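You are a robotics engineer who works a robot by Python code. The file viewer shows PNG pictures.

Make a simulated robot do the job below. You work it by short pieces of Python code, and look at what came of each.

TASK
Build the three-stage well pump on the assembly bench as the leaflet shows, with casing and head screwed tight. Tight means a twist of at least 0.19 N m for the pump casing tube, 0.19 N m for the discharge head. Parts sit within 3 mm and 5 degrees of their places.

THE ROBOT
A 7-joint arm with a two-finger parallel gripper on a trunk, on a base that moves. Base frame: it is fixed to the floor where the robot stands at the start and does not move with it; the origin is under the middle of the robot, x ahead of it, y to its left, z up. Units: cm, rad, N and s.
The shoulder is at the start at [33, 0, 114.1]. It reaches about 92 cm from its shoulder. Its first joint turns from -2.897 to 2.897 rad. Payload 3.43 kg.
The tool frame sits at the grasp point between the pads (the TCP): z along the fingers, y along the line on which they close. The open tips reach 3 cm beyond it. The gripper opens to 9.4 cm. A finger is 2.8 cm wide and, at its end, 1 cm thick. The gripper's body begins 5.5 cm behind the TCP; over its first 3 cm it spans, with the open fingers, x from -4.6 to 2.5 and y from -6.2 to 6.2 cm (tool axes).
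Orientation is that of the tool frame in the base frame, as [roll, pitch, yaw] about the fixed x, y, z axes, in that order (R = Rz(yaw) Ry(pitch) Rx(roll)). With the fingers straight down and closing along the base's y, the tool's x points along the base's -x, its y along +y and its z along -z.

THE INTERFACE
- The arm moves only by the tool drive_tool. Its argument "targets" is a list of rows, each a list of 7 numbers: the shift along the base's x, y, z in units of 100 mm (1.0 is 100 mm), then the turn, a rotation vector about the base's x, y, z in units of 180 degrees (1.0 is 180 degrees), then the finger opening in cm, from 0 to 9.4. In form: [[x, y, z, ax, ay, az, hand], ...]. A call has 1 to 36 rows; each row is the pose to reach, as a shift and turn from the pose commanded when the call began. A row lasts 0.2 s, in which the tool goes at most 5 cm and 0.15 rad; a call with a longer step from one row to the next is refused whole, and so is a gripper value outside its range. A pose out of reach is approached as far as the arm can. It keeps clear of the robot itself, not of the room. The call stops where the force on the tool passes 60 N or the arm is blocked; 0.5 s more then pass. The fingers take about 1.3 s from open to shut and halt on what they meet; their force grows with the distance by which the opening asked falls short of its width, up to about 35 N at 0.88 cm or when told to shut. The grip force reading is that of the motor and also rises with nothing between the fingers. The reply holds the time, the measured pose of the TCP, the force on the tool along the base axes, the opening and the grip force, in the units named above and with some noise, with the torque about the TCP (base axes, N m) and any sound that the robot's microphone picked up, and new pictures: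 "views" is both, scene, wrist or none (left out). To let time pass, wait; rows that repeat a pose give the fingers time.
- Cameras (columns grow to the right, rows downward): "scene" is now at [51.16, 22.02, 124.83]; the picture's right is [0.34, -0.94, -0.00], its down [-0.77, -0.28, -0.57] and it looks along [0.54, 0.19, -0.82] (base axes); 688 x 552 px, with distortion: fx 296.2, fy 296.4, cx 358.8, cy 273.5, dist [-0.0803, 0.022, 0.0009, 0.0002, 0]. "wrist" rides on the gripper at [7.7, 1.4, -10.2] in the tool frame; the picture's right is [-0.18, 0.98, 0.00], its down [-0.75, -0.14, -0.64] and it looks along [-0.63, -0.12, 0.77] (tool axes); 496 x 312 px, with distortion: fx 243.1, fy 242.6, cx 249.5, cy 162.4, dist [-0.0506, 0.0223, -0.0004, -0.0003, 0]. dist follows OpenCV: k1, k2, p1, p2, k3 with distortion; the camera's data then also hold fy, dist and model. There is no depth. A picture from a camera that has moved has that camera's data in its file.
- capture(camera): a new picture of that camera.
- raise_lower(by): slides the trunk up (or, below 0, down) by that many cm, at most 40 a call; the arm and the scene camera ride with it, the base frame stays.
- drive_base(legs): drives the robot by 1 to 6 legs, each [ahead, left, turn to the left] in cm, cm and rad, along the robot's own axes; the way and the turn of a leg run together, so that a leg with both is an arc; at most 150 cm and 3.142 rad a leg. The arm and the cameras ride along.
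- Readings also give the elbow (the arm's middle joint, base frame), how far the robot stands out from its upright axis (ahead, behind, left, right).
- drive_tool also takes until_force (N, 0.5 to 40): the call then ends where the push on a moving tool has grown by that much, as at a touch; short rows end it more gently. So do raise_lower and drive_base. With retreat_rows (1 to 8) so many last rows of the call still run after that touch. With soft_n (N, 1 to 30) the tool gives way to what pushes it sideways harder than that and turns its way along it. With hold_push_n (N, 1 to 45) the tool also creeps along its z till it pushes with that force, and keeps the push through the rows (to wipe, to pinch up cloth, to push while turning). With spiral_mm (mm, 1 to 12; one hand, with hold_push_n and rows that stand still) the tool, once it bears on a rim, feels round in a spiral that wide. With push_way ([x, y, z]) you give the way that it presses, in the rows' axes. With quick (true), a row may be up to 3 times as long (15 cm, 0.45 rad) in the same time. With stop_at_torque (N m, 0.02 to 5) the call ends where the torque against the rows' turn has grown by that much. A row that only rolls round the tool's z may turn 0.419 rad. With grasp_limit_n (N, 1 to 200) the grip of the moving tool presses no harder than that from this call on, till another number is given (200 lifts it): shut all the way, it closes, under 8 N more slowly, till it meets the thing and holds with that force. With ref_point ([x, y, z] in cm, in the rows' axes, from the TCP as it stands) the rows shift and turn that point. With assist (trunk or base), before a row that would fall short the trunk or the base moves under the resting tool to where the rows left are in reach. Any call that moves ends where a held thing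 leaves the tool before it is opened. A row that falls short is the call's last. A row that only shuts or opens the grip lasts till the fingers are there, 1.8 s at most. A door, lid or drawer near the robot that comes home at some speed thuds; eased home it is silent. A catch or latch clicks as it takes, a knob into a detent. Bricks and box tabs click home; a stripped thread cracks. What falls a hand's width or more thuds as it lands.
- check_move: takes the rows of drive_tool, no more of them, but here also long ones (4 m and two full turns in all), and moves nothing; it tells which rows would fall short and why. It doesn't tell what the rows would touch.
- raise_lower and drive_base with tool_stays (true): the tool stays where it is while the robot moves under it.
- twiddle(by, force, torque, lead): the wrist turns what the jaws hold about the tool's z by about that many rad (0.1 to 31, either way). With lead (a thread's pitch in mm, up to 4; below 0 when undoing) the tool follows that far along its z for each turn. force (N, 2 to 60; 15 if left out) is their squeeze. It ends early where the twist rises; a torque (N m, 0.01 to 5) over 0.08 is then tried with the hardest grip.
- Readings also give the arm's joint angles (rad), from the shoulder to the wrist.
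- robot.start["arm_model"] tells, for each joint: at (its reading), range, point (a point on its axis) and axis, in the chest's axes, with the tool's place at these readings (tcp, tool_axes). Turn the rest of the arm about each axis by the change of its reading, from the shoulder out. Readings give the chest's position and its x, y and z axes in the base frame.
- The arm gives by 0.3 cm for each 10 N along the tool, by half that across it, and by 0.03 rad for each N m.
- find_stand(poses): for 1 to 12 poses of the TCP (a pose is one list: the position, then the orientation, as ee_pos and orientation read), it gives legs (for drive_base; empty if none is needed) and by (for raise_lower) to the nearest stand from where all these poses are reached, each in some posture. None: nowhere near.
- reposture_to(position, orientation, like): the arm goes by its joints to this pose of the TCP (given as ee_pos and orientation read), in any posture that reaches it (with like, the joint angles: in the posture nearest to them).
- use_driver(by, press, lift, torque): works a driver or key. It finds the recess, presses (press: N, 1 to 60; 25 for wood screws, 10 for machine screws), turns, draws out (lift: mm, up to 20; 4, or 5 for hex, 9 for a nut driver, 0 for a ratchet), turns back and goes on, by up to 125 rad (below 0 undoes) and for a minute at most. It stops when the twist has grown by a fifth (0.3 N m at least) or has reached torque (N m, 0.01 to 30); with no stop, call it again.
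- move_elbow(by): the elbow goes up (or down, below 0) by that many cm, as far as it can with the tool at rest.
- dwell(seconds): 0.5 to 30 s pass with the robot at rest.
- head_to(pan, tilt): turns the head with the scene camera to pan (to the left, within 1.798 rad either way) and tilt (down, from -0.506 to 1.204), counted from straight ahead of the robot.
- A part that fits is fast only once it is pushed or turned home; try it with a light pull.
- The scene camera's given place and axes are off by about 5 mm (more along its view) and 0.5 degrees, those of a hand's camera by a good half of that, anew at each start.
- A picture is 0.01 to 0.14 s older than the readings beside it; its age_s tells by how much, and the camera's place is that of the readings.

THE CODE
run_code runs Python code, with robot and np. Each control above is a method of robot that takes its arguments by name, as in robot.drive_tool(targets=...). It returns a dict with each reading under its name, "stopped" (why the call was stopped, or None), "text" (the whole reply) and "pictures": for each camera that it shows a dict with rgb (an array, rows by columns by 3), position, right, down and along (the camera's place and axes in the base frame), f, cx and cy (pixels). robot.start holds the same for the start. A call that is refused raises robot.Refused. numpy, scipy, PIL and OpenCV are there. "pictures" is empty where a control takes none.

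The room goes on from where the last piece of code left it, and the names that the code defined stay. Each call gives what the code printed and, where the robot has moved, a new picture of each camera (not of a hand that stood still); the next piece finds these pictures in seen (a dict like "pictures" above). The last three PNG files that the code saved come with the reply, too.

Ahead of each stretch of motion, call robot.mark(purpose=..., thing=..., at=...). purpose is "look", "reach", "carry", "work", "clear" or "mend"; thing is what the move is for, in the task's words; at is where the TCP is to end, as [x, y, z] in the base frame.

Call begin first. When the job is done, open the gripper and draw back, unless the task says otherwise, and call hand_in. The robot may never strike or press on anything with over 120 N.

Request:
begin()

```text
The code runs in /workdir/runs/start0.
time_s: 0.0
ee_pos: [61.89, -21.66, 115.29]
orientation: [-3.141, 0.0, 3.141]
wrist_force: [0.0, -0.5, -0.4]
moment: [0.0, 0.01, -0.03]
opening: 9.41
gripper_force: 0.1
joint angles: [-0.278, 1.703, 1.052, 1.89, -1.885, -2.011, -1.719]
elbow: [69.09, 6.71, 120.99]
trunk travel left (down, up): [-33.6, 27.4]
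robot x, y, heading: [0.05, -0.16, 0.004]
stands out: [77.0, 45.0, 29.0, 29.0]
chest position: [32.91, -0.07, 114.03]
chest axes: [[1.0, 0.0, -0.0002], [0.0, 1.0, 0.0], [0.0002, 0.0, 1.0]]
head pan, tilt: [0.347, 0.965]
at 0 s; pictures: scene, wrist
```

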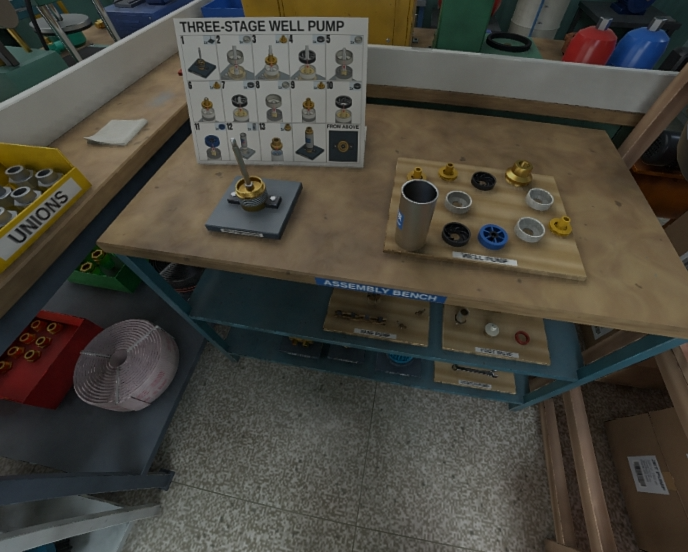

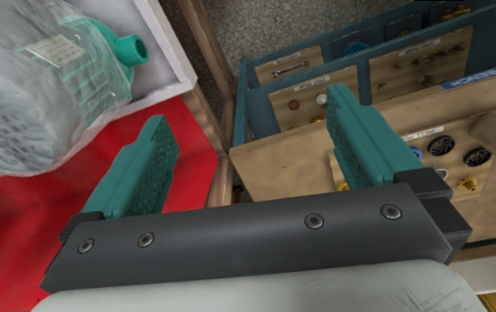

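```python
import cv2, json
from PIL import Image
print(robot.start.keys())
for k,v in robot.start.items():
    if k not in ('pictures',): print(k, v)
s=robot.start['pictures']['scene']
print({k:v for k,v in s.items() if k!='rgb'})
def crop(img,x0,y0,x1,y1,sc,name):
    im=Image.fromarray(img[y0:y1,x0:x1]).resize((int((x1-x0)*sc),int((y1-y0)*sc)),Image.LANCZOS); im.save(name)
crop(s['rgb'],165,5,380,180,6,'a.png')
crop(s['rgb'],375,140,600,290,6,'b.png')
crop(s['rgb'],190,125,320,250,7,'c.png')
```

```text
dict_keys(['stopped', 'text', 'time_s', 'ee_pos', 'orientation', 'wrist_force', 'moment', 'opening', 'gripper_force', 'joint angles', 'elbow', 'trunk travel left (down, up)', 'robot x, y, heading', 'stands out', 'chest position', 'chest axes', 'head pan, tilt', 'pictures', 'arm_model'])
stopped None
text time_s: 0.0
ee_pos: [61.89, -21.66, 115.29]
orientation: [-3.141, 0.0, 3.141]
wrist_force: [0.0, -0.5, -0.4]
moment: [0.0, 0.01, -0.03]
opening: 9.41
gripper_force: 0.1
joint angles: [-0.278, 1.703, 1.052, 1.89, -1.885, -2.011, -1.719]
elbow: [69.09, 6.71, 120.99]
trunk travel left (down, up): [-33.6, 27.4]
robot x, y, heading: [0.05, -0.16, 0.004]
stands out: [77.0, 45.0, 29.0, 29.0]
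chest position: [32.91, -0.07, 114.03]
chest axes: [[1.0, 0.0, -0.0002], [0.0, 1.0, 0.0], [0.0002, 0.0, 1.0]]
head pan, tilt: [0.347, 0.965]
time_s 0.0
ee_pos [61.89, -21.66, 115.29]
orientation [-3.141, 0.0, 3.141]
wrist_force [0.0, -0.5, -0.4]
moment [0.0, 0.01, -0.03]
opening 9.41
gripper_force 0.1
joint angles [-0.278, 1.703, 1.052, 1.89, -1.885, -2.011, -1.719]
elbow [69.09, 6.71, 120.99]
trunk travel left (down, up) [-33.6, 27.4]
robot x, y, heading [0.05, -0.16, 0.004]
stands out [77.0, 45.0, 29.0, 29.0]
chest position [32.91, -0.07, 114.03]
chest axes [[1.0, 0.0, -0.0002], [0.0, 1.0, 0.0], [0.0002, 0.0, 1.0]]
head pan, tilt [0.347, 0.965]
arm_model {'at': [-0.27663, 1.70344, 1.05174, 1.89072, -1.88565, -2.0101, -1.72002], 'range': [[-2.86234, 2.86234], [-1.15192, 2.16421], [-2.56563, 2.56563], [0.03491, 2.56563], [-2.86234, 2.86234], [-2.00713, 2.00713], [-3.00197, 3.00197]], 'point': [[-0.03, 0.0, 10.03], [-0.02, 0.0, 0.03], [10.59, 3.01, 1.5], [36.0, 6.84, 6.79], [38.19, -2.62, 12.31], [28.78, -21.69, 21.82], [28.79, -21.68, 14.82]], 'axis': [[0.0002, 0.0, -1.0], [0.2732, -0.962, 0.0], [0.9535, 0.2708, 0.1324], [0.2461, -0.4458, -0.8606], [-0.1346, -0.8951, 0.4251], [-0.9889, 0.1487, -0.0001], [0.0001, 0.0001, -1.0]], 'slides': [False, False, False, False, False, False, False], 'tcp': [28.79, -21.68, 1.32], 'tool_axes': [[-1.0, 0.0001, -0.0001], [0.0001, 1.0, 0.0001], [0.0001, 0.0001, -1.0]]}
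{'position': array([ 51.16,  22.02, 124.83]), 'right': array([ 3.406e-01, -9.402e-01, -1.000e-04]), 'down': array([-0.773 , -0.2799, -0.5693]), 'along': array([ 0.5353,  0.1939, -0.8221]), 'f': 296.2, 'cx': 358.8, 'cy': 273.5, 'fy': 296.4, 'dist': array([-0.0803,  0.022 ,  0.0009,  0.0002,  0.    ]), 'model': 'radial', 'age_s': 0.038}
at 0 s; pictures: a.png, b.png, c.png
```

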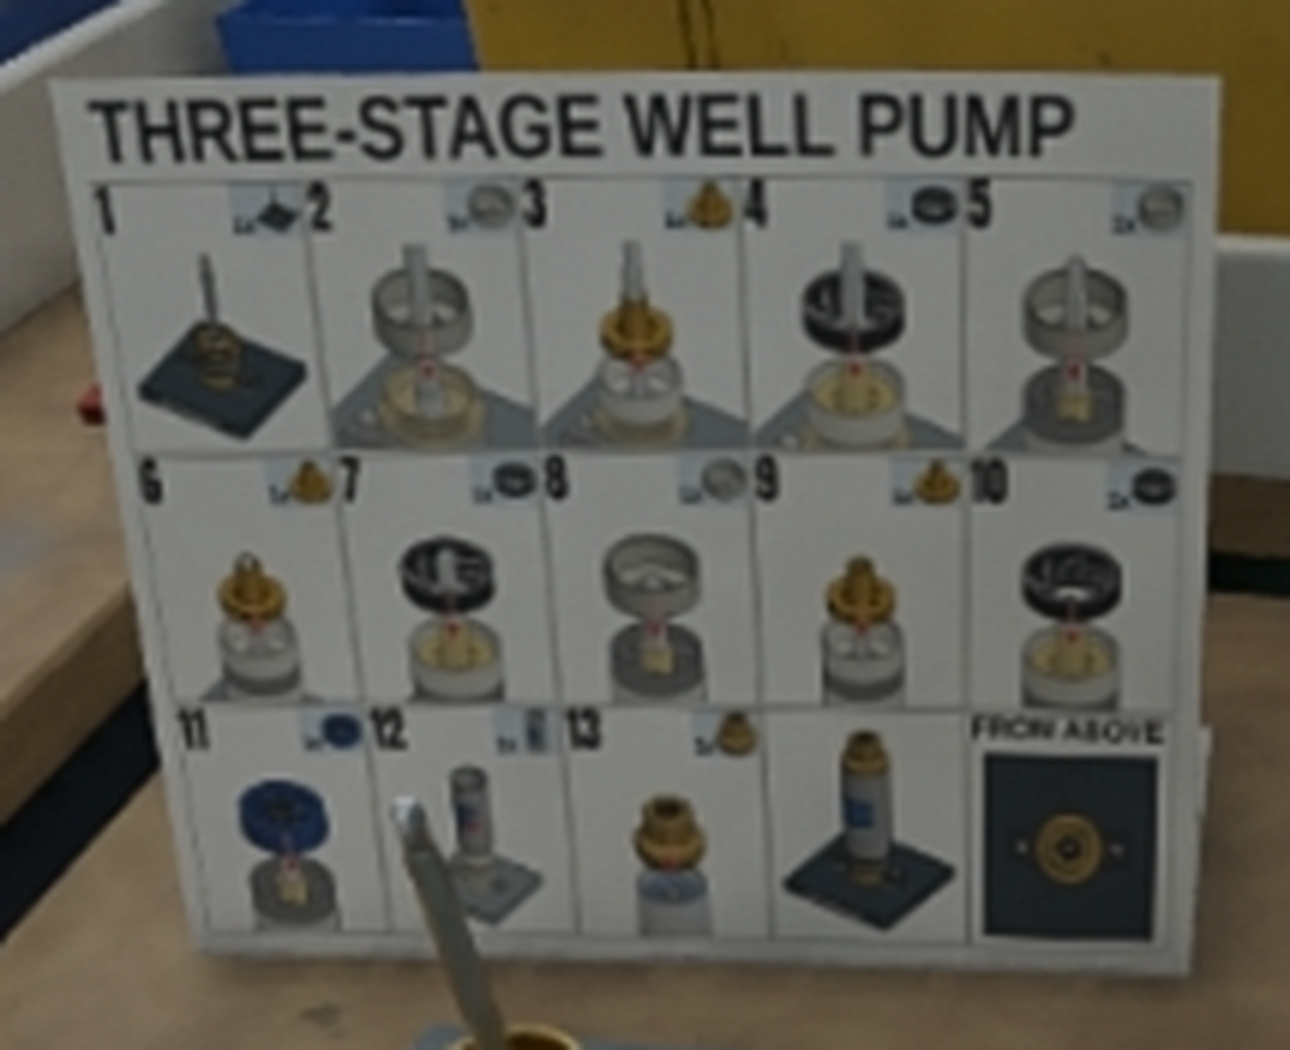

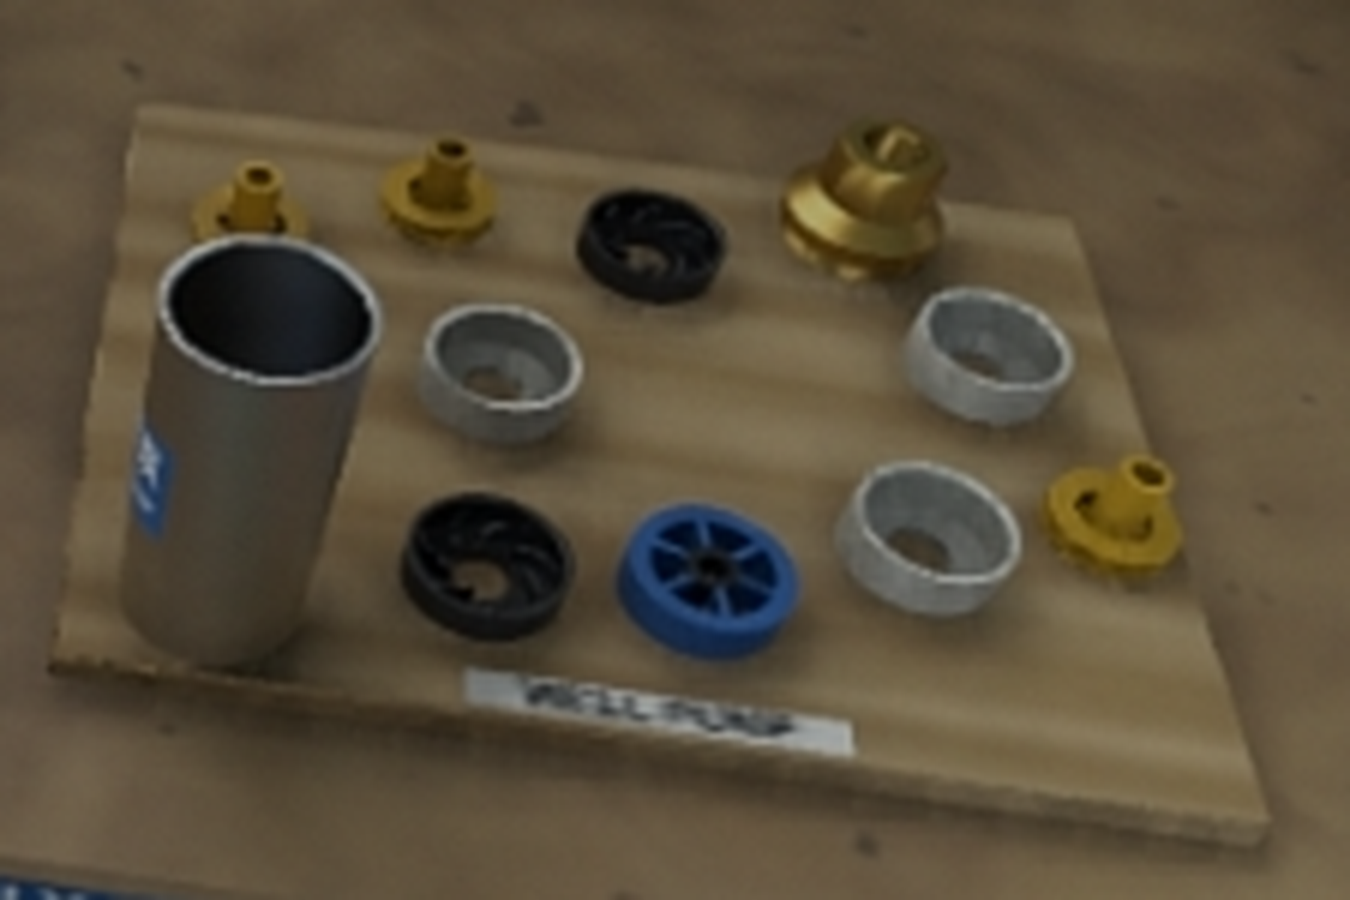

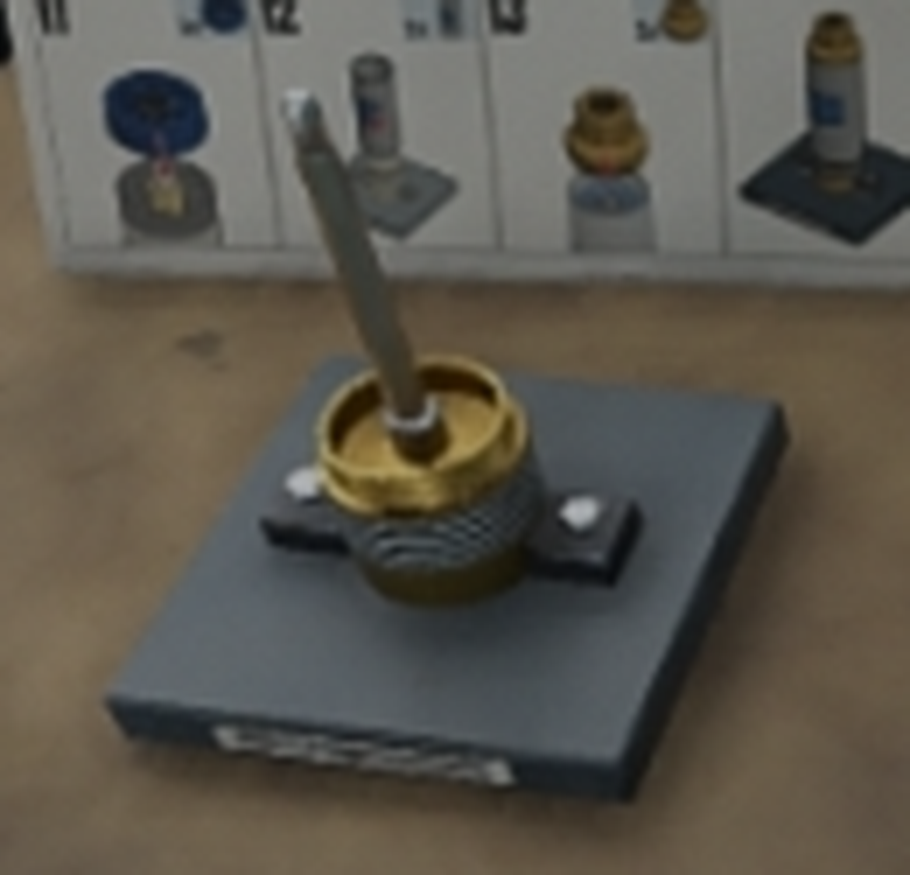

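```python
from scipy.spatial.transform import Rotation as Rot
def Kof(p): return np.array([[p['f'],0,p['cx']],[0,p.get('fy',p['f']),p['cy']],[0,0,1.]])
def Rof(p):
    M=np.array([p['right'],p['down'],p['along']]).T
    U,_,Vt=np.linalg.svd(M); return U@Vt
def ray(p,uv):
    uv=np.array(uv,float).reshape(-1,1,2)
    n=cv2.undistortPointsIter(uv,Kof(p),np.array(p['dist'],float),None,None,(cv2.TERM_CRITERIA_COUNT|cv2.TERM_CRITERIA_EPS,50,1e-9)).reshape(-1,2)
    d=np.c_[n,np.ones(len(n))]@Rof(p).T
    return d/np.linalg.norm(d,axis=1)[:,None]
def onz(p,uv,z):
    d=ray(p,uv); o=np.array(p['position']); return o+d*((z-o[2])/d[:,2])[:,None]
def proj(p,X):
    X=np.array(X,float).reshape(-1,3); c=(X-np.array(p['position']))@Rof(p)
    return cv2.projectPoints(c,np.zeros(3),np.zeros(3),Kof(p),np.array(p['dist'],float))[0].reshape(-1,2)
def tri(obs):
    A=np.zeros((3,3));b=np.zeros(3)
    for p,uv in obs:
        d=ray(p,uv)[0];M=np.eye(3)-np.outer(d,d);A+=M;b+=M@np.array(p['position'])
    X=np.linalg.solve(A,b); return X,[np.round(proj(p,X)[0]-uv,2) for p,uv in obs]
def avg(cam,n=8):
    ps=[robot.capture(camera=cam)['pictures'][cam] for i in range(n)]
    p=dict(ps[-1]); p['f32']=np.mean([q['rgb'].astype(np.float32) for q in ps],0); p['rgb']=np.clip(p['f32']+.5,0,255).astype(np.uint8)
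    for k in ('position','right','down','along'): p[k]=np.mean([q[k] for q in ps],0)
    return p
def crop(p,x0,y0,x1,y1,sc,name,gam=0.75,pts=None,grid=True,lines=None):
    img=p['f32'] if 'f32' in p else p['rgb'].astype(np.float32)
    x0=int(max(0,x0));y0=int(max(0,y0));x1=int(min(img.shape[1],x1));y1=int(min(img.shape[0],y1))
    im=cv2.resize(img[y0:y1,x0:x1],None,fx=sc,fy=sc,interpolation=cv2.INTER_CUBIC)
    im=(255*(np.clip(im,0,255)/255)**gam).astype(np.uint8).copy()
    f=lambda u,v:(int(round((u-x0+.5)*sc-.5)),int(round((v-y0+.5)*sc-.5)))
    if grid:
        st=10 if sc>=5 else (20 if sc>=2.5 else 50)
        for u in range((x0//st+1)*st,x1,st):
            a=f(u,y0)[0]; cv2.line(im,(a,0),(a,8),(255,255,0),1); cv2.putText(im,str(u),(a-12,20),0,.38,(255,255,0),1)
        for v in range((y0//st+1)*st,y1,st):
            a=f(x0,v)[1]; cv2.line(im,(0,a),(8,a),(255,255,0),1); cv2.putText(im,str(v),(10,a+4),0,.38,(255,255,0),1)
    if pts is not None:
        for u,v in np.array(pts).reshape(-1,2):
            if abs(u)<5000 and abs(v)<5000: cv2.circle(im,f(u,v),1,(255,0,0),-1)
    if lines is not None:
        for L in lines:
            cv2.polylines(im,[np.array([f(u,v) for u,v in L],np.int32)],False,(0,255,0),1,cv2.LINE_AA)
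    Image.fromarray(im).save(name)
np.set_printoptions(precision=3,suppress=True)
S0=avg('scene',16); W0=avg('wrist',8)
crop(S0,165,5,380,180,6,'a.png')
crop(S0,375,140,600,290,6,'b.png')
crop(W0,320,90,496,220,7,'c.png')
for z in (70,75,80,85):
    print(z,onz(S0,[[98,243],[680,337],[605,130],[398,158],[383,250],[586,277],[554,176],[252,195]],z)[:,:2].round(1).tolist())
print(robot.capture(camera='scene')['text'])
```

```text
70 [[73.0, 101.4], [94.6, -33.5], [179.4, -29.2], [132.6, 38.4], [95.2, 31.8], [104.0, -15.2], [141.6, -9.1], [101.9, 72.4]]
75 [[71.0, 94.2], [90.7, -28.4], [167.7, -24.5], [125.2, 36.9], [91.2, 31.0], [99.2, -11.8], [133.4, -6.2], [97.3, 67.8]]
80 [[69.0, 86.9], [86.7, -23.4], [156.0, -19.8], [117.7, 35.4], [87.2, 30.1], [94.4, -8.4], [125.1, -3.4], [92.6, 63.2]]
85 [[67.0, 79.7], [82.7, -18.3], [144.3, -15.2], [110.3, 33.9], [83.2, 29.2], [89.5, -5.0], [116.9, -0.6], [88.0, 58.6]]
taken
at 0 s; pictures: a.png, b.png, c.png
```

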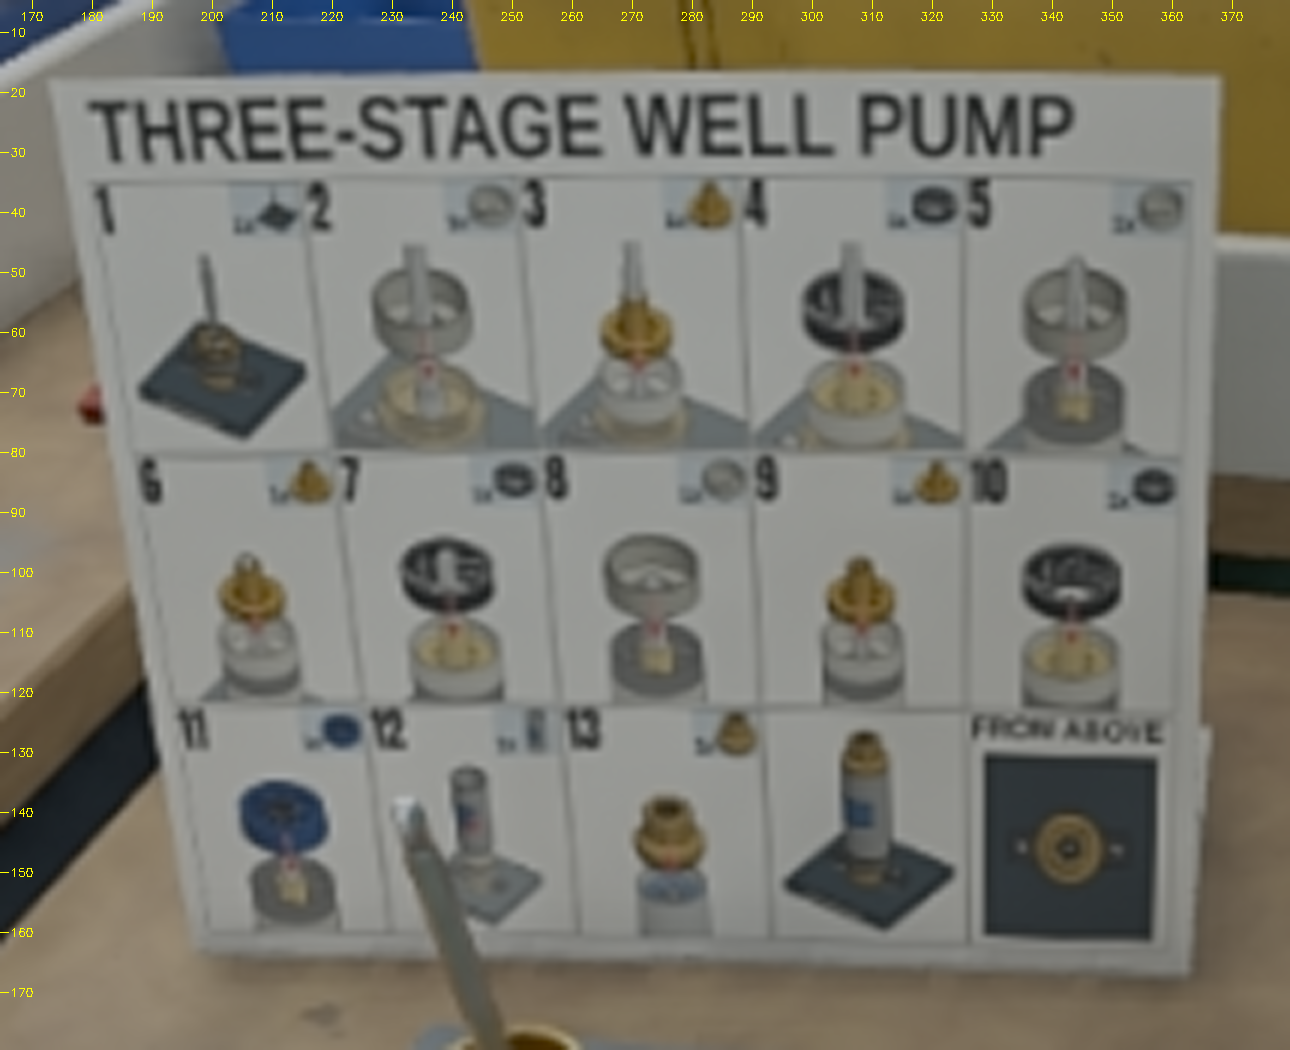

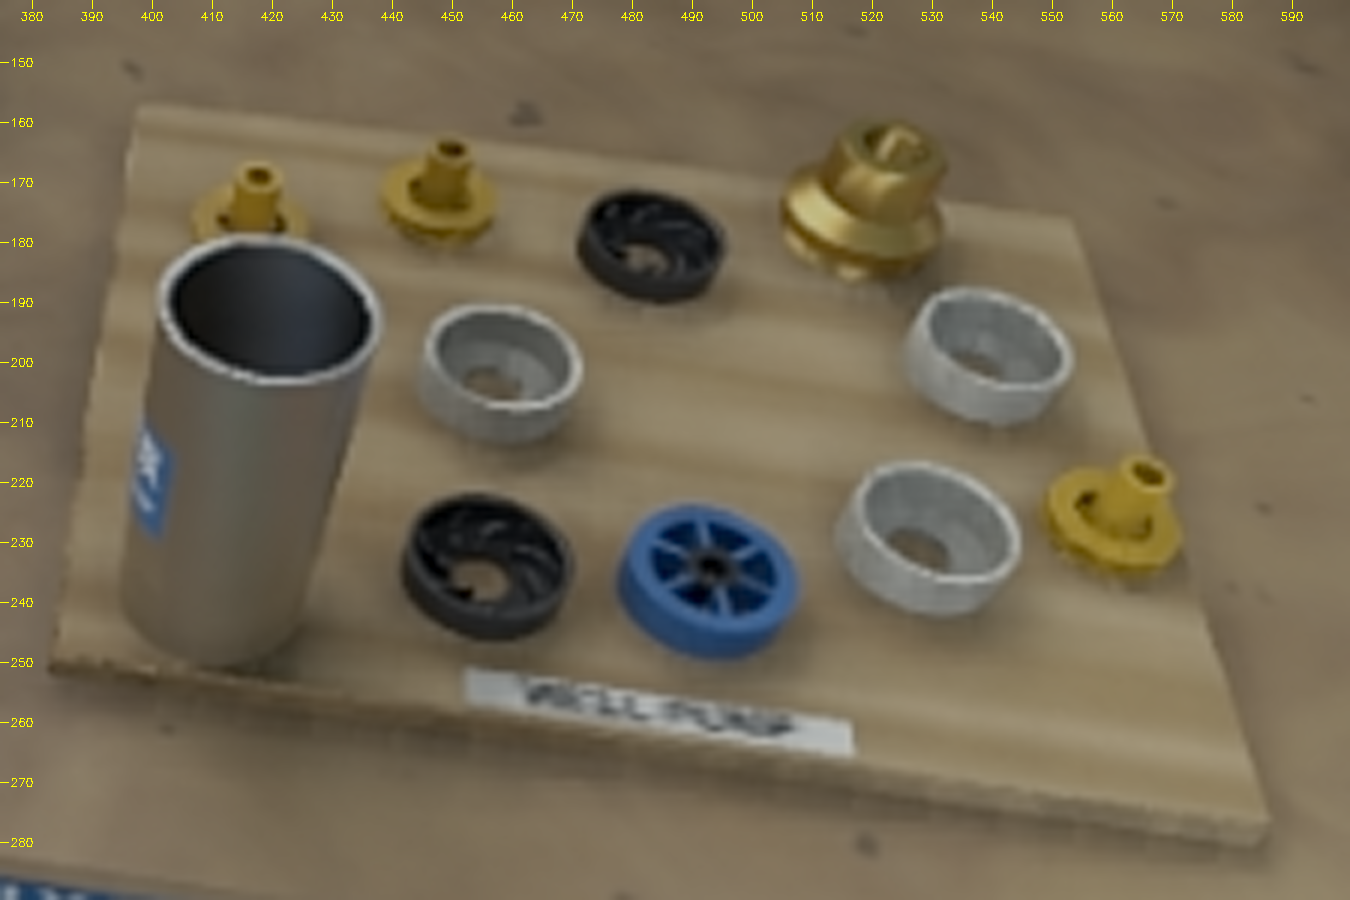

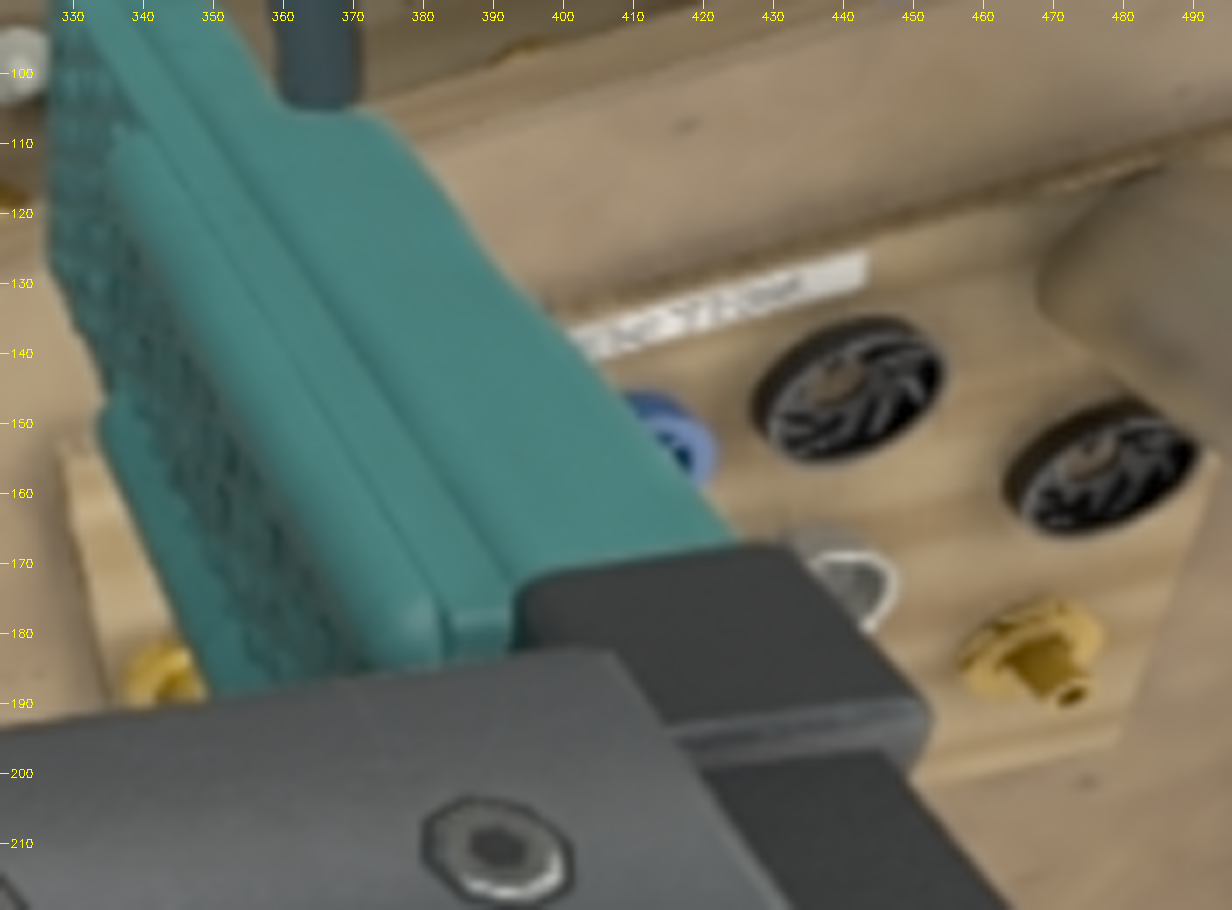

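```python
print({k:v for k,v in W0.items() if k not in('rgb','f32')})
for n,a,b in [('lab1',(452.5,251),(443.5,130.5)),('lab2',(452.5,256),(442.8,125.3)),('imp top',(417.7,169),(472.5,189)),('board FL',(397.7,157.3),(478.8,196)),('board FR',(586,276),(328.5,155)),('stain',(519,280.5),(417.5,107.3))]:
    print(n,tri([(S0,a),(W0,b)]))
crop(S0,190,125,320,250,8,'a.png')
crop(S0,0,0,688,552,2,'b.png')
crop(W0,0,0,496,312,2.5,'c.png')
```

```text
{'position': array([ 53.95, -20.17, 125.57]), 'right': array([0.184, 0.983, 0.   ]), 'down': array([ 0.754, -0.141,  0.642]), 'along': array([ 0.631, -0.118, -0.767]), 'f': 243.1, 'cx': 249.5, 'cy': 162.4, 'fy': 242.6, 'dist': array([-0.051,  0.022, -0.   , -0.   ,  0.   ]), 'model': 'radial', 'age_s': 0.036}
lab1 (array([90.302, 17.227, 80.747]), [array([-0.55,  2.59]), array([0.58, 2.18])])
lab2 (array([89.233, 16.98 , 80.403]), [array([-0.65,  3.2 ]), array([0.7, 2.7])])
imp top (array([109.21 ,  28.905,  83.258]), [array([-0.49,  2.9 ]), array([1.08, 2.38])])
board FL (array([116.473,  35.283,  80.298]), [array([-0.36,  2.49]), array([0.99, 2.06])])
board FR (array([93.392, -7.995, 80.223]), [array([-0.95,  3.79]), array([0.74, 2.94])])
stain (array([81.156,  6.897, 86.435]), [array([-1.77, 11.93]), array([2.82, 9.62])])
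at 0 s; pictures: a.png, b.png, c.png
```

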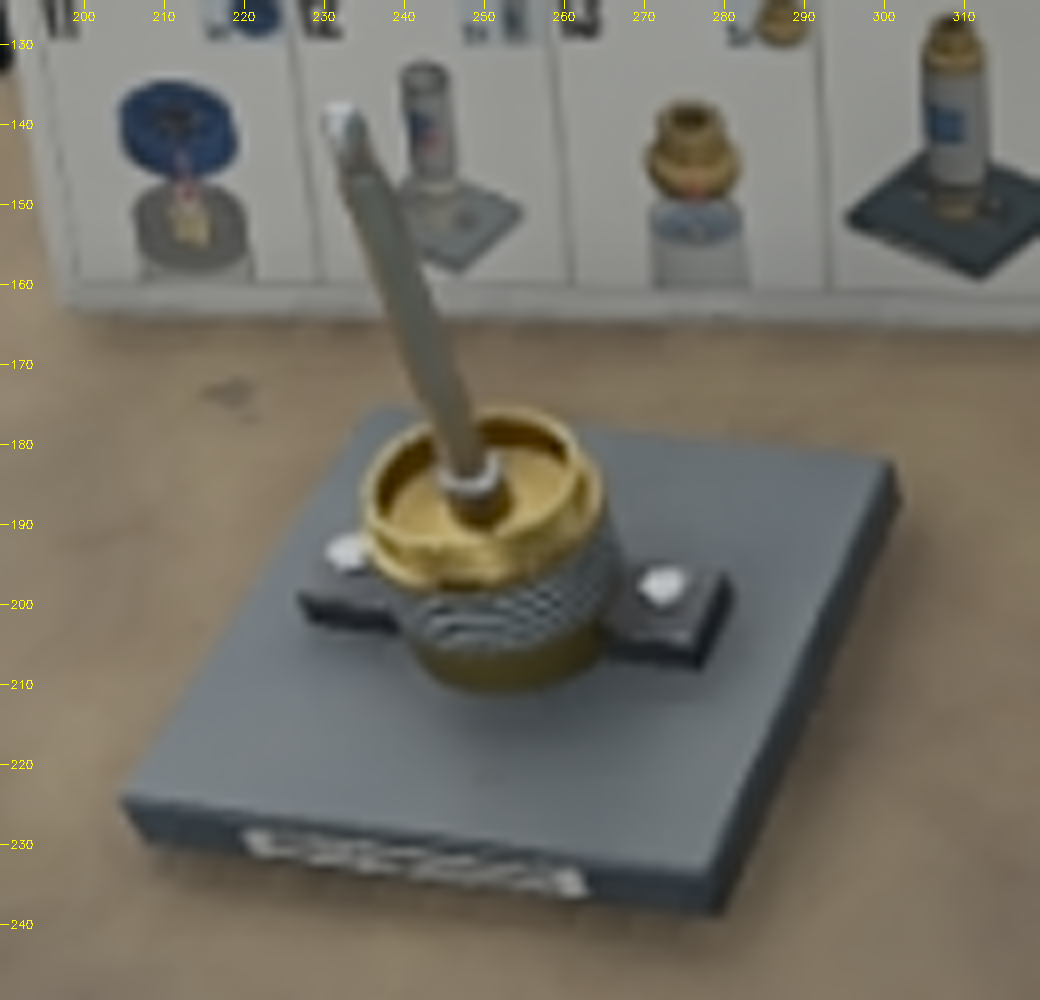

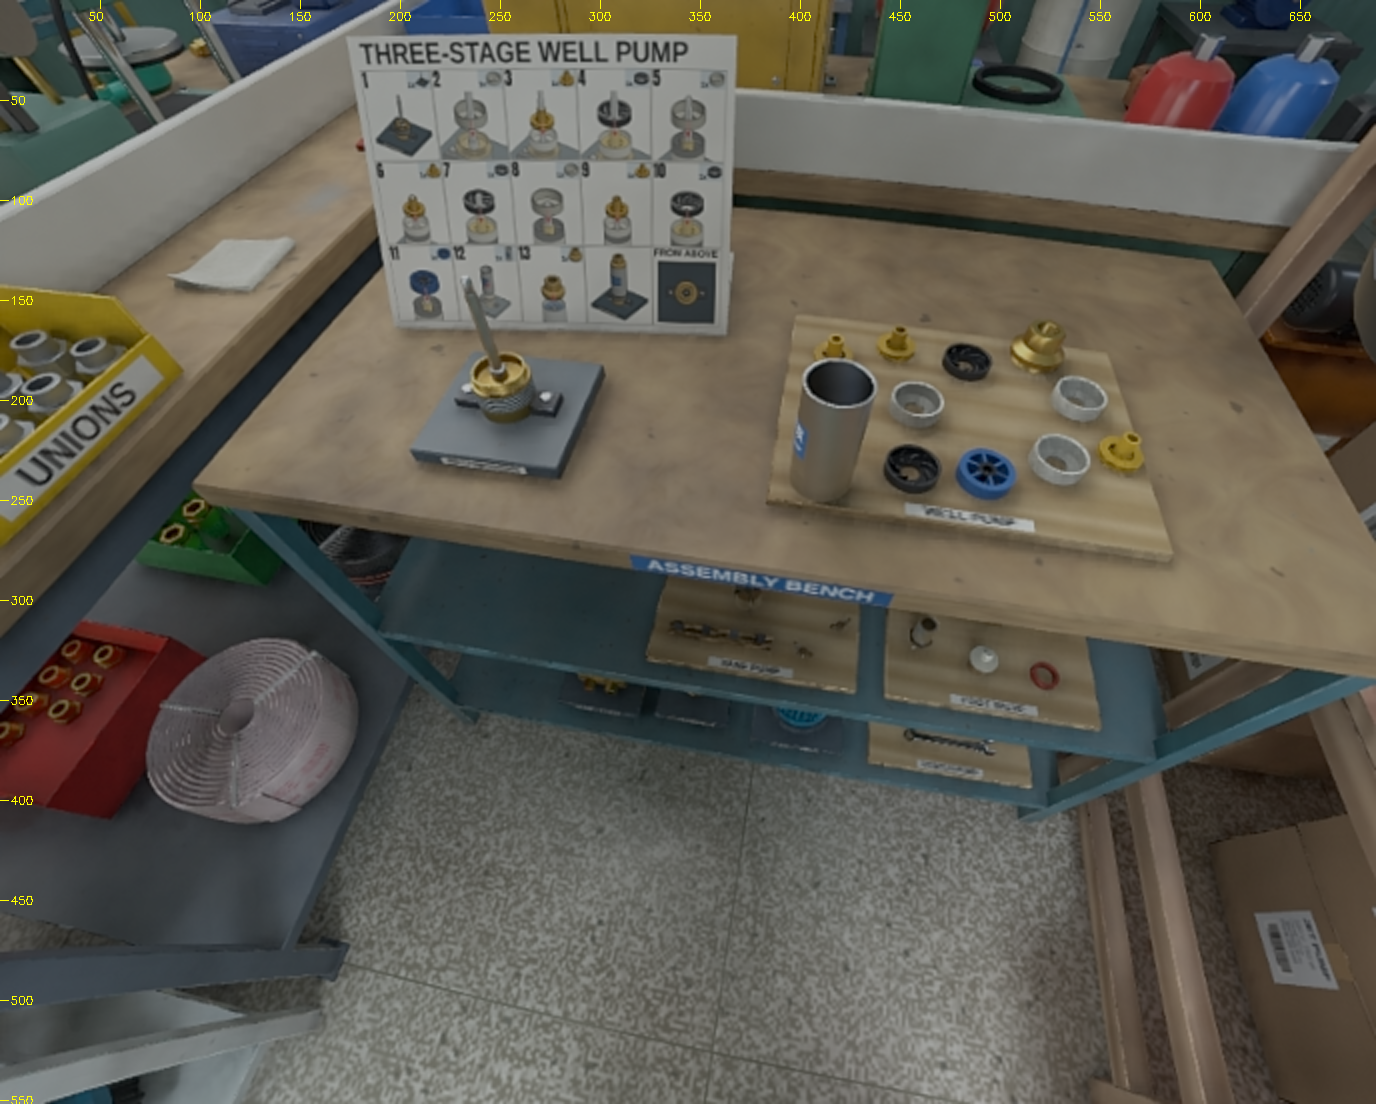

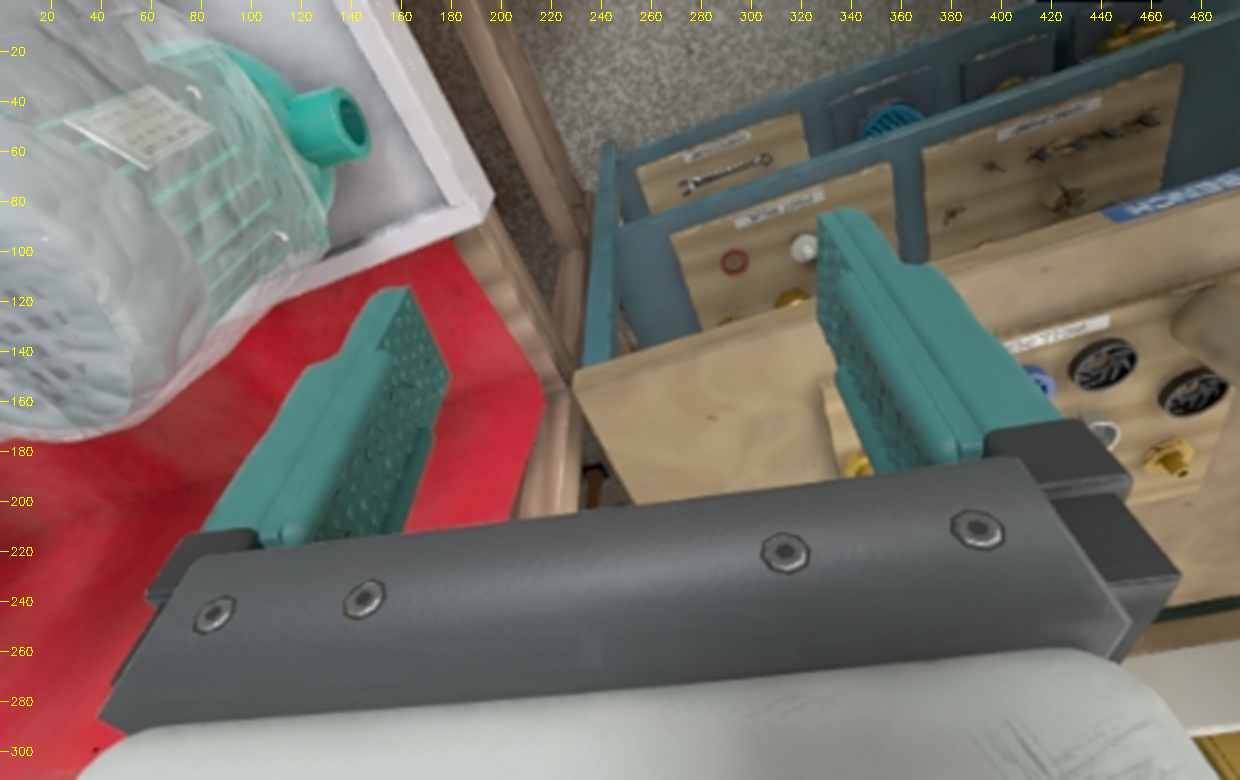

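```python
zb=80.3
P0={'impA':((417.7,169),3.4),'impB':((449.7,164.5),3.4),'impC':((565.5,218),3.4),'difFar':((483.3,179),1.3),'difFront':((456.3,232),1.3),
'bowlL':((458.3,199),2.2),'bowlFar':((540.7,196),2.2),'bowlFront':((531,226.5),2.2),'blue':((493.3,234),1.5),'head':((523,164.5),5),'tube':((419.7,191),14)}
for k,(uv,h) in P0.items(): print(k,onz(S0,uv,zb+h)[0])
print('tube bottom',onz(S0,[(394.5,240),(425,241),(410,250.5)],zb))
print('difHid',onz(W0,(478,158),zb+1.3))
pl=onz(S0,[(204.5,224),(277.5,233.5),(301,181.5),(236,175)],80.9);print(pl,pl.mean(0))
c=pl.mean(0)
for z in (84,85,86,87,96,97,98,99,100): print(z,proj(S0,[c[0],c[1],z]))
print('leaflet',onz(S0,[(197,164),(363,167)],79.3))
print('floor things',onz(S0,[(170,482),(160,512),(237,358),(511,408),(565,545),(600,545),(610,425)],0))
print('left bench',onz(S0,[(0,305),(188,110)],80))
print('right',onz(W0,[(197,80),(170,20),(217,160),(205,205)],80),onz(W0,[(197,80),(170,20),(217,160),(205,205)],100))
def Rtool(psi,th):
    # psi: heading of the tool's +x (camera side); th: lean, fingers point toward psi
    z=np.array([np.cos(psi)*np.sin(th),np.sin(psi)*np.sin(th),-np.cos(th)])
    x=np.array([np.cos(psi)*np.cos(th),np.sin(psi)*np.cos(th),np.sin(th)])
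    return np.array([x,np.cross(z,x),z]).T
def eul(R): return Rot.from_matrix(R).as_euler('xyz')
def pose(p,R): return [float(a) for a in list(p)+list(eul(R))]
Rv=Rtool(0.2,0);Rt=Rtool(0.2,0.6)
ps=[pose([c[0],c[1],92],Rv),pose([c[0],c[1],116],Rv),pose([c[0],c[1],89],Rtool(0.9,0.6)),pose([119,3,86],Rv),pose([101,-4,84],Rt),pose([91,24,95],Rv),pose([91,24,116],Rv),pose([110,29,85],Rv)]
print(robot.find_stand(poses=ps))
```

```text
impA [109.69   28.971  83.7  ]
impB [114.1    22.355  83.7  ]
impC [105.148  -3.063  83.7  ]
difFar [114.59   13.955  81.6  ]
difFront [95.348 17.409 81.6  ]
bowlL [104.222  18.582  82.5  ]
bowlFar [112.074   1.26   82.5  ]
bowlFront [101.39    3.303  82.5  ]
blue [97.244 10.319 81.8  ]
head [118.107   6.434  85.3  ]
tube [89.131 25.591 94.3  ]
tube bottom [[90.188 28.608 80.3  ]
 [92.033 22.818 80.3  ]
 [88.63  25.04  80.3  ]]
difHid [[98.841 27.051 81.6  ]]
[[80.627 67.105 80.9  ]
 [83.388 51.056 80.9  ]
 [99.7   53.941 80.9  ]
 [96.871 70.125 80.9  ]] [90.147 60.557 80.9  ]
84 [[250.883 190.376]]
85 [[249.523 186.618]]
86 [[248.131 182.766]]
87 [[246.706 178.818]]
96 [[232.187 138.298]]
97 [[230.358 133.16 ]]
98 [[228.479 127.877]]
99 [[226.548 122.441]]
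100 [[224.563 116.846]]
leaflet [[ 99.281  84.762  79.3  ]
 [111.92   42.905  79.3  ]]
floor things [[ 23.973  84.254   0.   ]
 [ 15.611  81.85    0.   ]
 [ 72.403  86.096   0.   ]
 [ 91.692 -28.095   0.   ]
 [ 53.897 -48.818   0.   ]
 [ 57.733 -59.725   0.   ]
 [ 97.816 -66.993  -0.   ]]
left bench [[ 51.291  92.412  80.   ]
 [121.931 106.271  80.   ]]
right [[ 69.32  -33.251  80.   ]
 [ 58.659 -34.451  80.   ]
 [ 89.219 -34.772  80.   ]
 [104.792 -42.68   80.   ]] [[ 62.574 -27.51  100.   ]
 [ 56.592 -28.183 100.   ]
 [ 73.74  -28.363 100.   ]
 [ 82.478 -32.801 100.   ]]
{'stopped': None, 'text': 'legs: [[30.0, 15.0, 0.0]]\nby: 0.0', 'legs': [[30.0, 15.0, 0.0]], 'by': 0.0, 'pictures': {}}
at 0 s; pictures: scene, wrist
```

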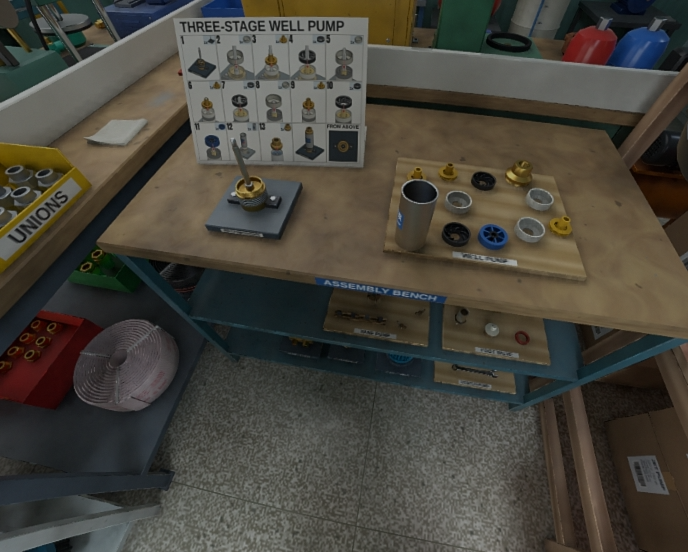

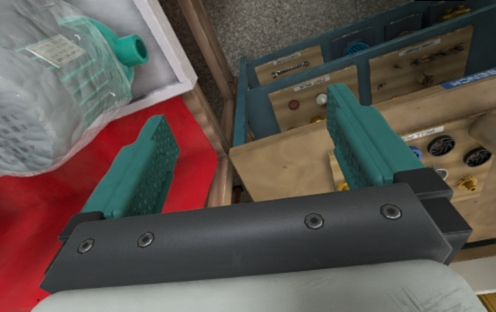

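```python
from scipy.optimize import least_squares
AM=robot.start['arm_model']
q0=np.array(AM['at']);QR=np.array(AM['range']);AP=np.array(AM['point']);AA=np.array(AM['axis']);AA/=np.linalg.norm(AA,axis=1)[:,None]
def fk(q):
    R=np.eye(3);t=np.zeros(3);pts=[]
    for i in range(7):
        pts.append(R@AP[i]+t)
        Ri=cv2.Rodrigues(AA[i]*(q[i]-q0[i]))[0]
        t=R@(AP[i]-Ri@AP[i])+t;R=R@Ri
    return R@np.array(AM['tcp'])+t,R@np.array(AM['tool_axes']).T,np.array(pts)
print(fk(np.zeros(7)))
def ik(p,R,sh,hd,qi,w=0.02):
    Rz=Rot.from_euler('z',hd).as_matrix();pl=Rz.T@(np.array(p)-sh);Rl=Rz.T@R
    def f(q):
        a,b,_=fk(q);return np.r_[(a-pl),20*Rot.from_matrix(b@Rl.T).as_rotvec(),w*(q-qi)*np.array([1,1,10,1,1,1,.3])]
    r=least_squares(f,np.clip(qi,QR[:,0]+.01,QR[:,1]-.01),bounds=(QR[:,0],QR[:,1]))
    return r.x,np.linalg.norm(r.fun[:6]),fk(r.x)[2][3]@Rz.T+sh
for (bx,by,hd,zs) in [(30,20,0.16,126),(32,22,0.25,128)]:
    sh=np.array([bx+33*np.cos(hd),by+33*np.sin(hd),zs]);print('stand',sh,'cam',sh+Rot.from_euler('z',hd).apply([18,22,11]))
    for n,p,R in [('fixV lo',[90,60.5,93],Rtool(1.2,0)),('fixV hi',[90,60.5,112],Rtool(1.2,0)),('fixT lo',[90,60.5,89],Rtool(1.2,.6)),('fixT hi',[90,60.5,102],Rtool(1.2,.6)),
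       ('head',[118,6.4,86],Rtool(0,0)),('impC',[105,-3,84],Rtool(-.3,.6)),('bowlFront',[101,3,83],Rtool(-.2,.6)),('bowlFront hi',[101,3,102],Rtool(-.2,.6)),('tube',[91,25.7,93],Rtool(0.2,0)),('tube hi',[91,25.7,112],Rtool(0.2,0)),('difFront',[95,17,84],Rtool(.2,0)),('mid',[100,30,102],Rtool(.5,.6))]:
        q,e,el=ik(p,R,sh,hd,np.array([0.5,1.0,-0.9,1.5,1.5,-1.2,0]))
        print(n,q,round(e,2),el)
```

```text
(array([ -0.024,  -6.466, -90.459]), array([[-1.,  0.,  0.],
       [ 0.,  1., -0.],
       [-0., -0., -1.]]), array([[ -0.03 ,   0.   ,  10.03 ],
       [ -0.02 ,  -0.002,   0.03 ],
       [ -0.022,  -0.005, -11.096],
       [  3.738,   0.004, -37.061],
       [ -0.017,  -0.002, -47.581],
       [ -0.017,  -6.471, -69.959],
       [ -0.026,  -6.464, -76.959]]))
stand [ 62.579  25.258 126.   ] cam [ 76.844  49.844 137.   ]
fixV lo [-1.633  0.822  1.166  1.779 -0.838 -2.007  2.286] 0.0 [ 59.707  53.518 101.877]
fixV hi [-1.579  1.344  1.164  1.773 -1.413 -2.007  1.99 ] 0.0 [ 59.842  61.8   119.139]
fixT lo [-0.14   0.024 -0.712  2.22   0.12  -1.645  3.002] 0.02 [65.389 28.698 89.016]
fixT hi [-0.93   0.258  0.091  2.39   0.094 -2.007  3.002] 1.14 [68.905 36.69  91.117]
head [ 0.908  0.757 -0.908  1.369  0.597 -1.843 -2.96 ] 0.0 [ 84.471   8.949 100.653]
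impC [ 1.918  0.319 -1.474  1.959  0.26  -1.375 -3.002] 0.0 [63.994 12.791 90.921]
bowlFront [ 2.356  0.396 -2.033  2.131  0.258 -1.334 -2.944] 0.0 [57.806 12.944 91.158]
bowlFront hi [ 1.414  0.351 -0.899  2.431  0.363 -2.003 -2.979] 0.0 [70.005 11.956 92.005]
tube [ 1.448  0.883 -1.864  2.566  0.986 -2.007 -2.08 ] 1.35 [ 73.819  -0.593 101.631]
tube hi [ 1.305  2.164 -1.517  2.566  2.076 -1.134 -2.047] 2.82 [ 78.62   -1.115 146.932]
difFront [ 1.83   0.538 -1.935  2.282  0.557 -2.007 -2.766] 0.0 [64.268  7.128 93.493]
mid [ 1.132  0.312 -1.261  2.566  0.42  -2.007 -2.971] 2.25 [72.536 16.975 91.075]
stand [ 63.974  30.164 128.   ] cam [ 75.972  55.934 139.   ]
fixV lo [ 1.507 -1.152 -1.507  1.883 -1.153 -1.641  1.944] 0.0 [ 57.079  63.448 112.735]
fixV hi [-0.364  0.208 -0.485  2.474 -0.055 -2.007  3.002] 15.55 [71.868 37.887 92.427]
fixT lo [ 0.289 -0.164 -0.9    2.3    0.084 -1.636  2.789] 0.0 [60.32  33.245 91.055]
fixT hi [-0.663  0.114 -0.04   2.52   0.153 -2.007  3.002] 0.86 [68.688 36.545 91.606]
head [ 1.135  0.803 -1.051  1.322  0.687 -1.747 -3.002] 0.0 [ 84.2    10.58  103.599]
impC [ 2.091  0.446 -1.545  1.868  0.383 -1.255 -3.002] 0.0 [63.279 13.665 94.598]
bowlFront [ 2.441  0.473 -1.962  2.047  0.369 -1.233 -3.002] 0.0 [57.7   15.432 94.351]
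bowlFront hi [ 1.835  0.417 -1.127  2.371  0.495 -1.87  -3.002] 0.0 [67.106 13.603 94.772]
tube [ 1.795  0.826 -1.971  2.566  0.867 -2.007 -2.315] 1.14 [ 68.092   3.982 101.801]
tube hi [ 1.532  2.164 -1.606  2.566  2.055 -1.096 -2.229] 3.84 [ 76.309   1.658 148.653]
difFront [ 2.123  0.473 -1.965  2.223  0.477 -1.984 -3.002] 0.0 [62.616 14.237 94.342]
mid [ 1.548  0.366 -1.426  2.566  0.592 -1.98  -3.002] 2.82 [71.237 17.891 93.585]
at 0 s; pictures: none, as the robot has not moved
```

```python
for (sx,sy,hd,zs) in [(56,20,0.2,114),(56,20,0.2,122)]:
    sh=np.array([sx,sy,zs]);print('stand',sh,'cam',sh+Rot.from_euler('z',hd).apply([18,22,11]))
    for n,p,R in [('fixV lo',[90,60.5,93],Rtool(1.6,0)),('fixV hi',[90,60.5,111],Rtool(1.6,0)),('fixT lo',[90,60.5,89],Rtool(1.6,.6)),('fixT hi',[90,60.5,101],Rtool(1.6,.6)),
       ('head',[118,6.4,86],Rtool(0,0)),('impC',[105,-3,84],Rtool(.2,.6)),('bowlFront',[101,3,83],Rtool(.2,.6)),('bowlFront hi',[101,3,102],Rtool(.2,.6)),('tube',[91,25.7,93],Rtool(0.2,0)),('tube hi',[91,25.7,111],Rtool(0.2,0)),('difFront',[95,17,84],Rtool(.2,0)),('difFar',[114,14,84],Rtool(.5,.6)),('mid',[102,30,102],Rtool(.9,.6))]:
        q,e,el=ik(p,R,sh,hd,np.array([0.8,1.6,-1.9,1.5,-1.3,1.3,0]))
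        print(n,q,round(e,2),el)
```

```text
stand [ 56  20 114] cam [ 69.27   45.138 125.   ]
fixV lo [ 0.061  1.815 -1.897  1.469 -1.283  1.282 -0.074] 0.0 [ 91.421  28.545 121.821]
fixV hi [ 0.071  2.164 -1.879  1.377 -0.923  1.431 -0.236] 0.0 [ 86.648  27.582 133.824]
fixT lo [ 0.357  1.665 -1.892  1.752 -1.507  0.639 -0.043] 0.0 [ 93.12   17.727 116.351]
fixT hi [ 0.378  1.989 -1.885  1.797 -1.088  0.602 -0.195] 0.0 [ 90.443  17.405 128.012]
head [ 0.901  1.59  -1.901  0.883 -1.342  1.33   0.152] 0.0 [ 86.626  -1.232 113.507]
impC [ 1.634  1.548 -1.899  1.693 -1.703  0.65   0.114] 0.0 [ 64.528 -16.242 111.979]
bowlFront [ 1.654  1.537 -1.899  1.928 -1.981  0.715  0.45 ] 0.0 [ 63.834 -16.373 111.573]
bowlFront hi [ 1.678  2.153 -1.887  1.998 -1.241  0.494  0.204] 0.0 [ 62.44  -11.18  133.438]
tube [ 1.018  1.982 -1.894  2.114 -1.353  1.097  0.975] 0.0 [ 82.135  -2.749 127.767]
tube hi [ 1.192  2.164 -1.482  2.007 -0.993  1.401  0.792] 0.0 [ 75.833  -3.552 135.041]
difFront [ 1.21   1.644 -1.903  1.946 -1.625  1.236  0.733] 0.0 [ 78.704  -9.528 115.505]
difFar [ 1.218  1.542 -1.898  1.543 -1.623  0.644  0.052] 0.0 [ 78.455  -9.667 111.753]
mid [ 1.144  2.121 -1.884  2.007 -1.116  0.495 -0.054] 0.0 [ 77.774  -4.01  132.438]
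stand [ 56  20 122] cam [ 69.27   45.138 133.   ]
fixV lo [ 0.051  1.637 -1.899  1.432 -1.455  1.256 -0.048] 0.0 [ 92.131  29.021 123.257]
fixV hi [ 0.07   2.027 -1.894  1.45  -1.065  1.339 -0.156] 0.0 [ 89.066  27.909 137.281]
fixT lo [ 0.361  1.446 -1.896  1.674 -1.699  0.664 -0.063] 0.0 [ 92.728  17.641 116.204]
fixT hi [ 0.36   1.775 -1.89   1.775 -1.383  0.622 -0.07 ] 0.0 [ 92.641  17.693 128.402]
head [ 0.863  1.448 -1.902  0.777 -1.419  1.252  0.11 ] 0.0 [ 87.057   0.222 116.261]
impC [ 1.639  1.337 -1.903  1.588 -1.849  0.653  0.044] 0.0 [ 64.179 -15.038 112.242]
bowlFront [ 1.696  1.274 -1.905  1.821 -2.132  0.757  0.315] 0.0 [ 62.143 -14.757 110.002]
bowlFront hi [ 1.64   1.908 -1.893  1.992 -1.635  0.582  0.432] 0.0 [ 64.129 -14.643 133.171]
tube [ 1.016  1.675 -1.901  2.075 -1.639  1.231  1.053] 0.0 [ 83.916  -4.553 124.683]
tube hi [ 1.125  2.164 -1.71   2.093 -1.091  1.183  0.829] 0.0 [ 77.622  -2.576 142.333]
difFront [ 1.235  1.388 -1.909  1.862 -1.851  1.307  0.695] 0.0 [ 77.529  -9.372 114.067]
difFar [ 1.209  1.352 -1.901  1.434 -1.749  0.621 -0.01 ] 0.0 [ 78.125  -8.54  112.784]
mid [ 1.107  1.874 -1.89   1.991 -1.513  0.569  0.173] 0.0 [ 80.816  -5.97  131.983]
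at 0 s; pictures: none, as the robot has not moved
```

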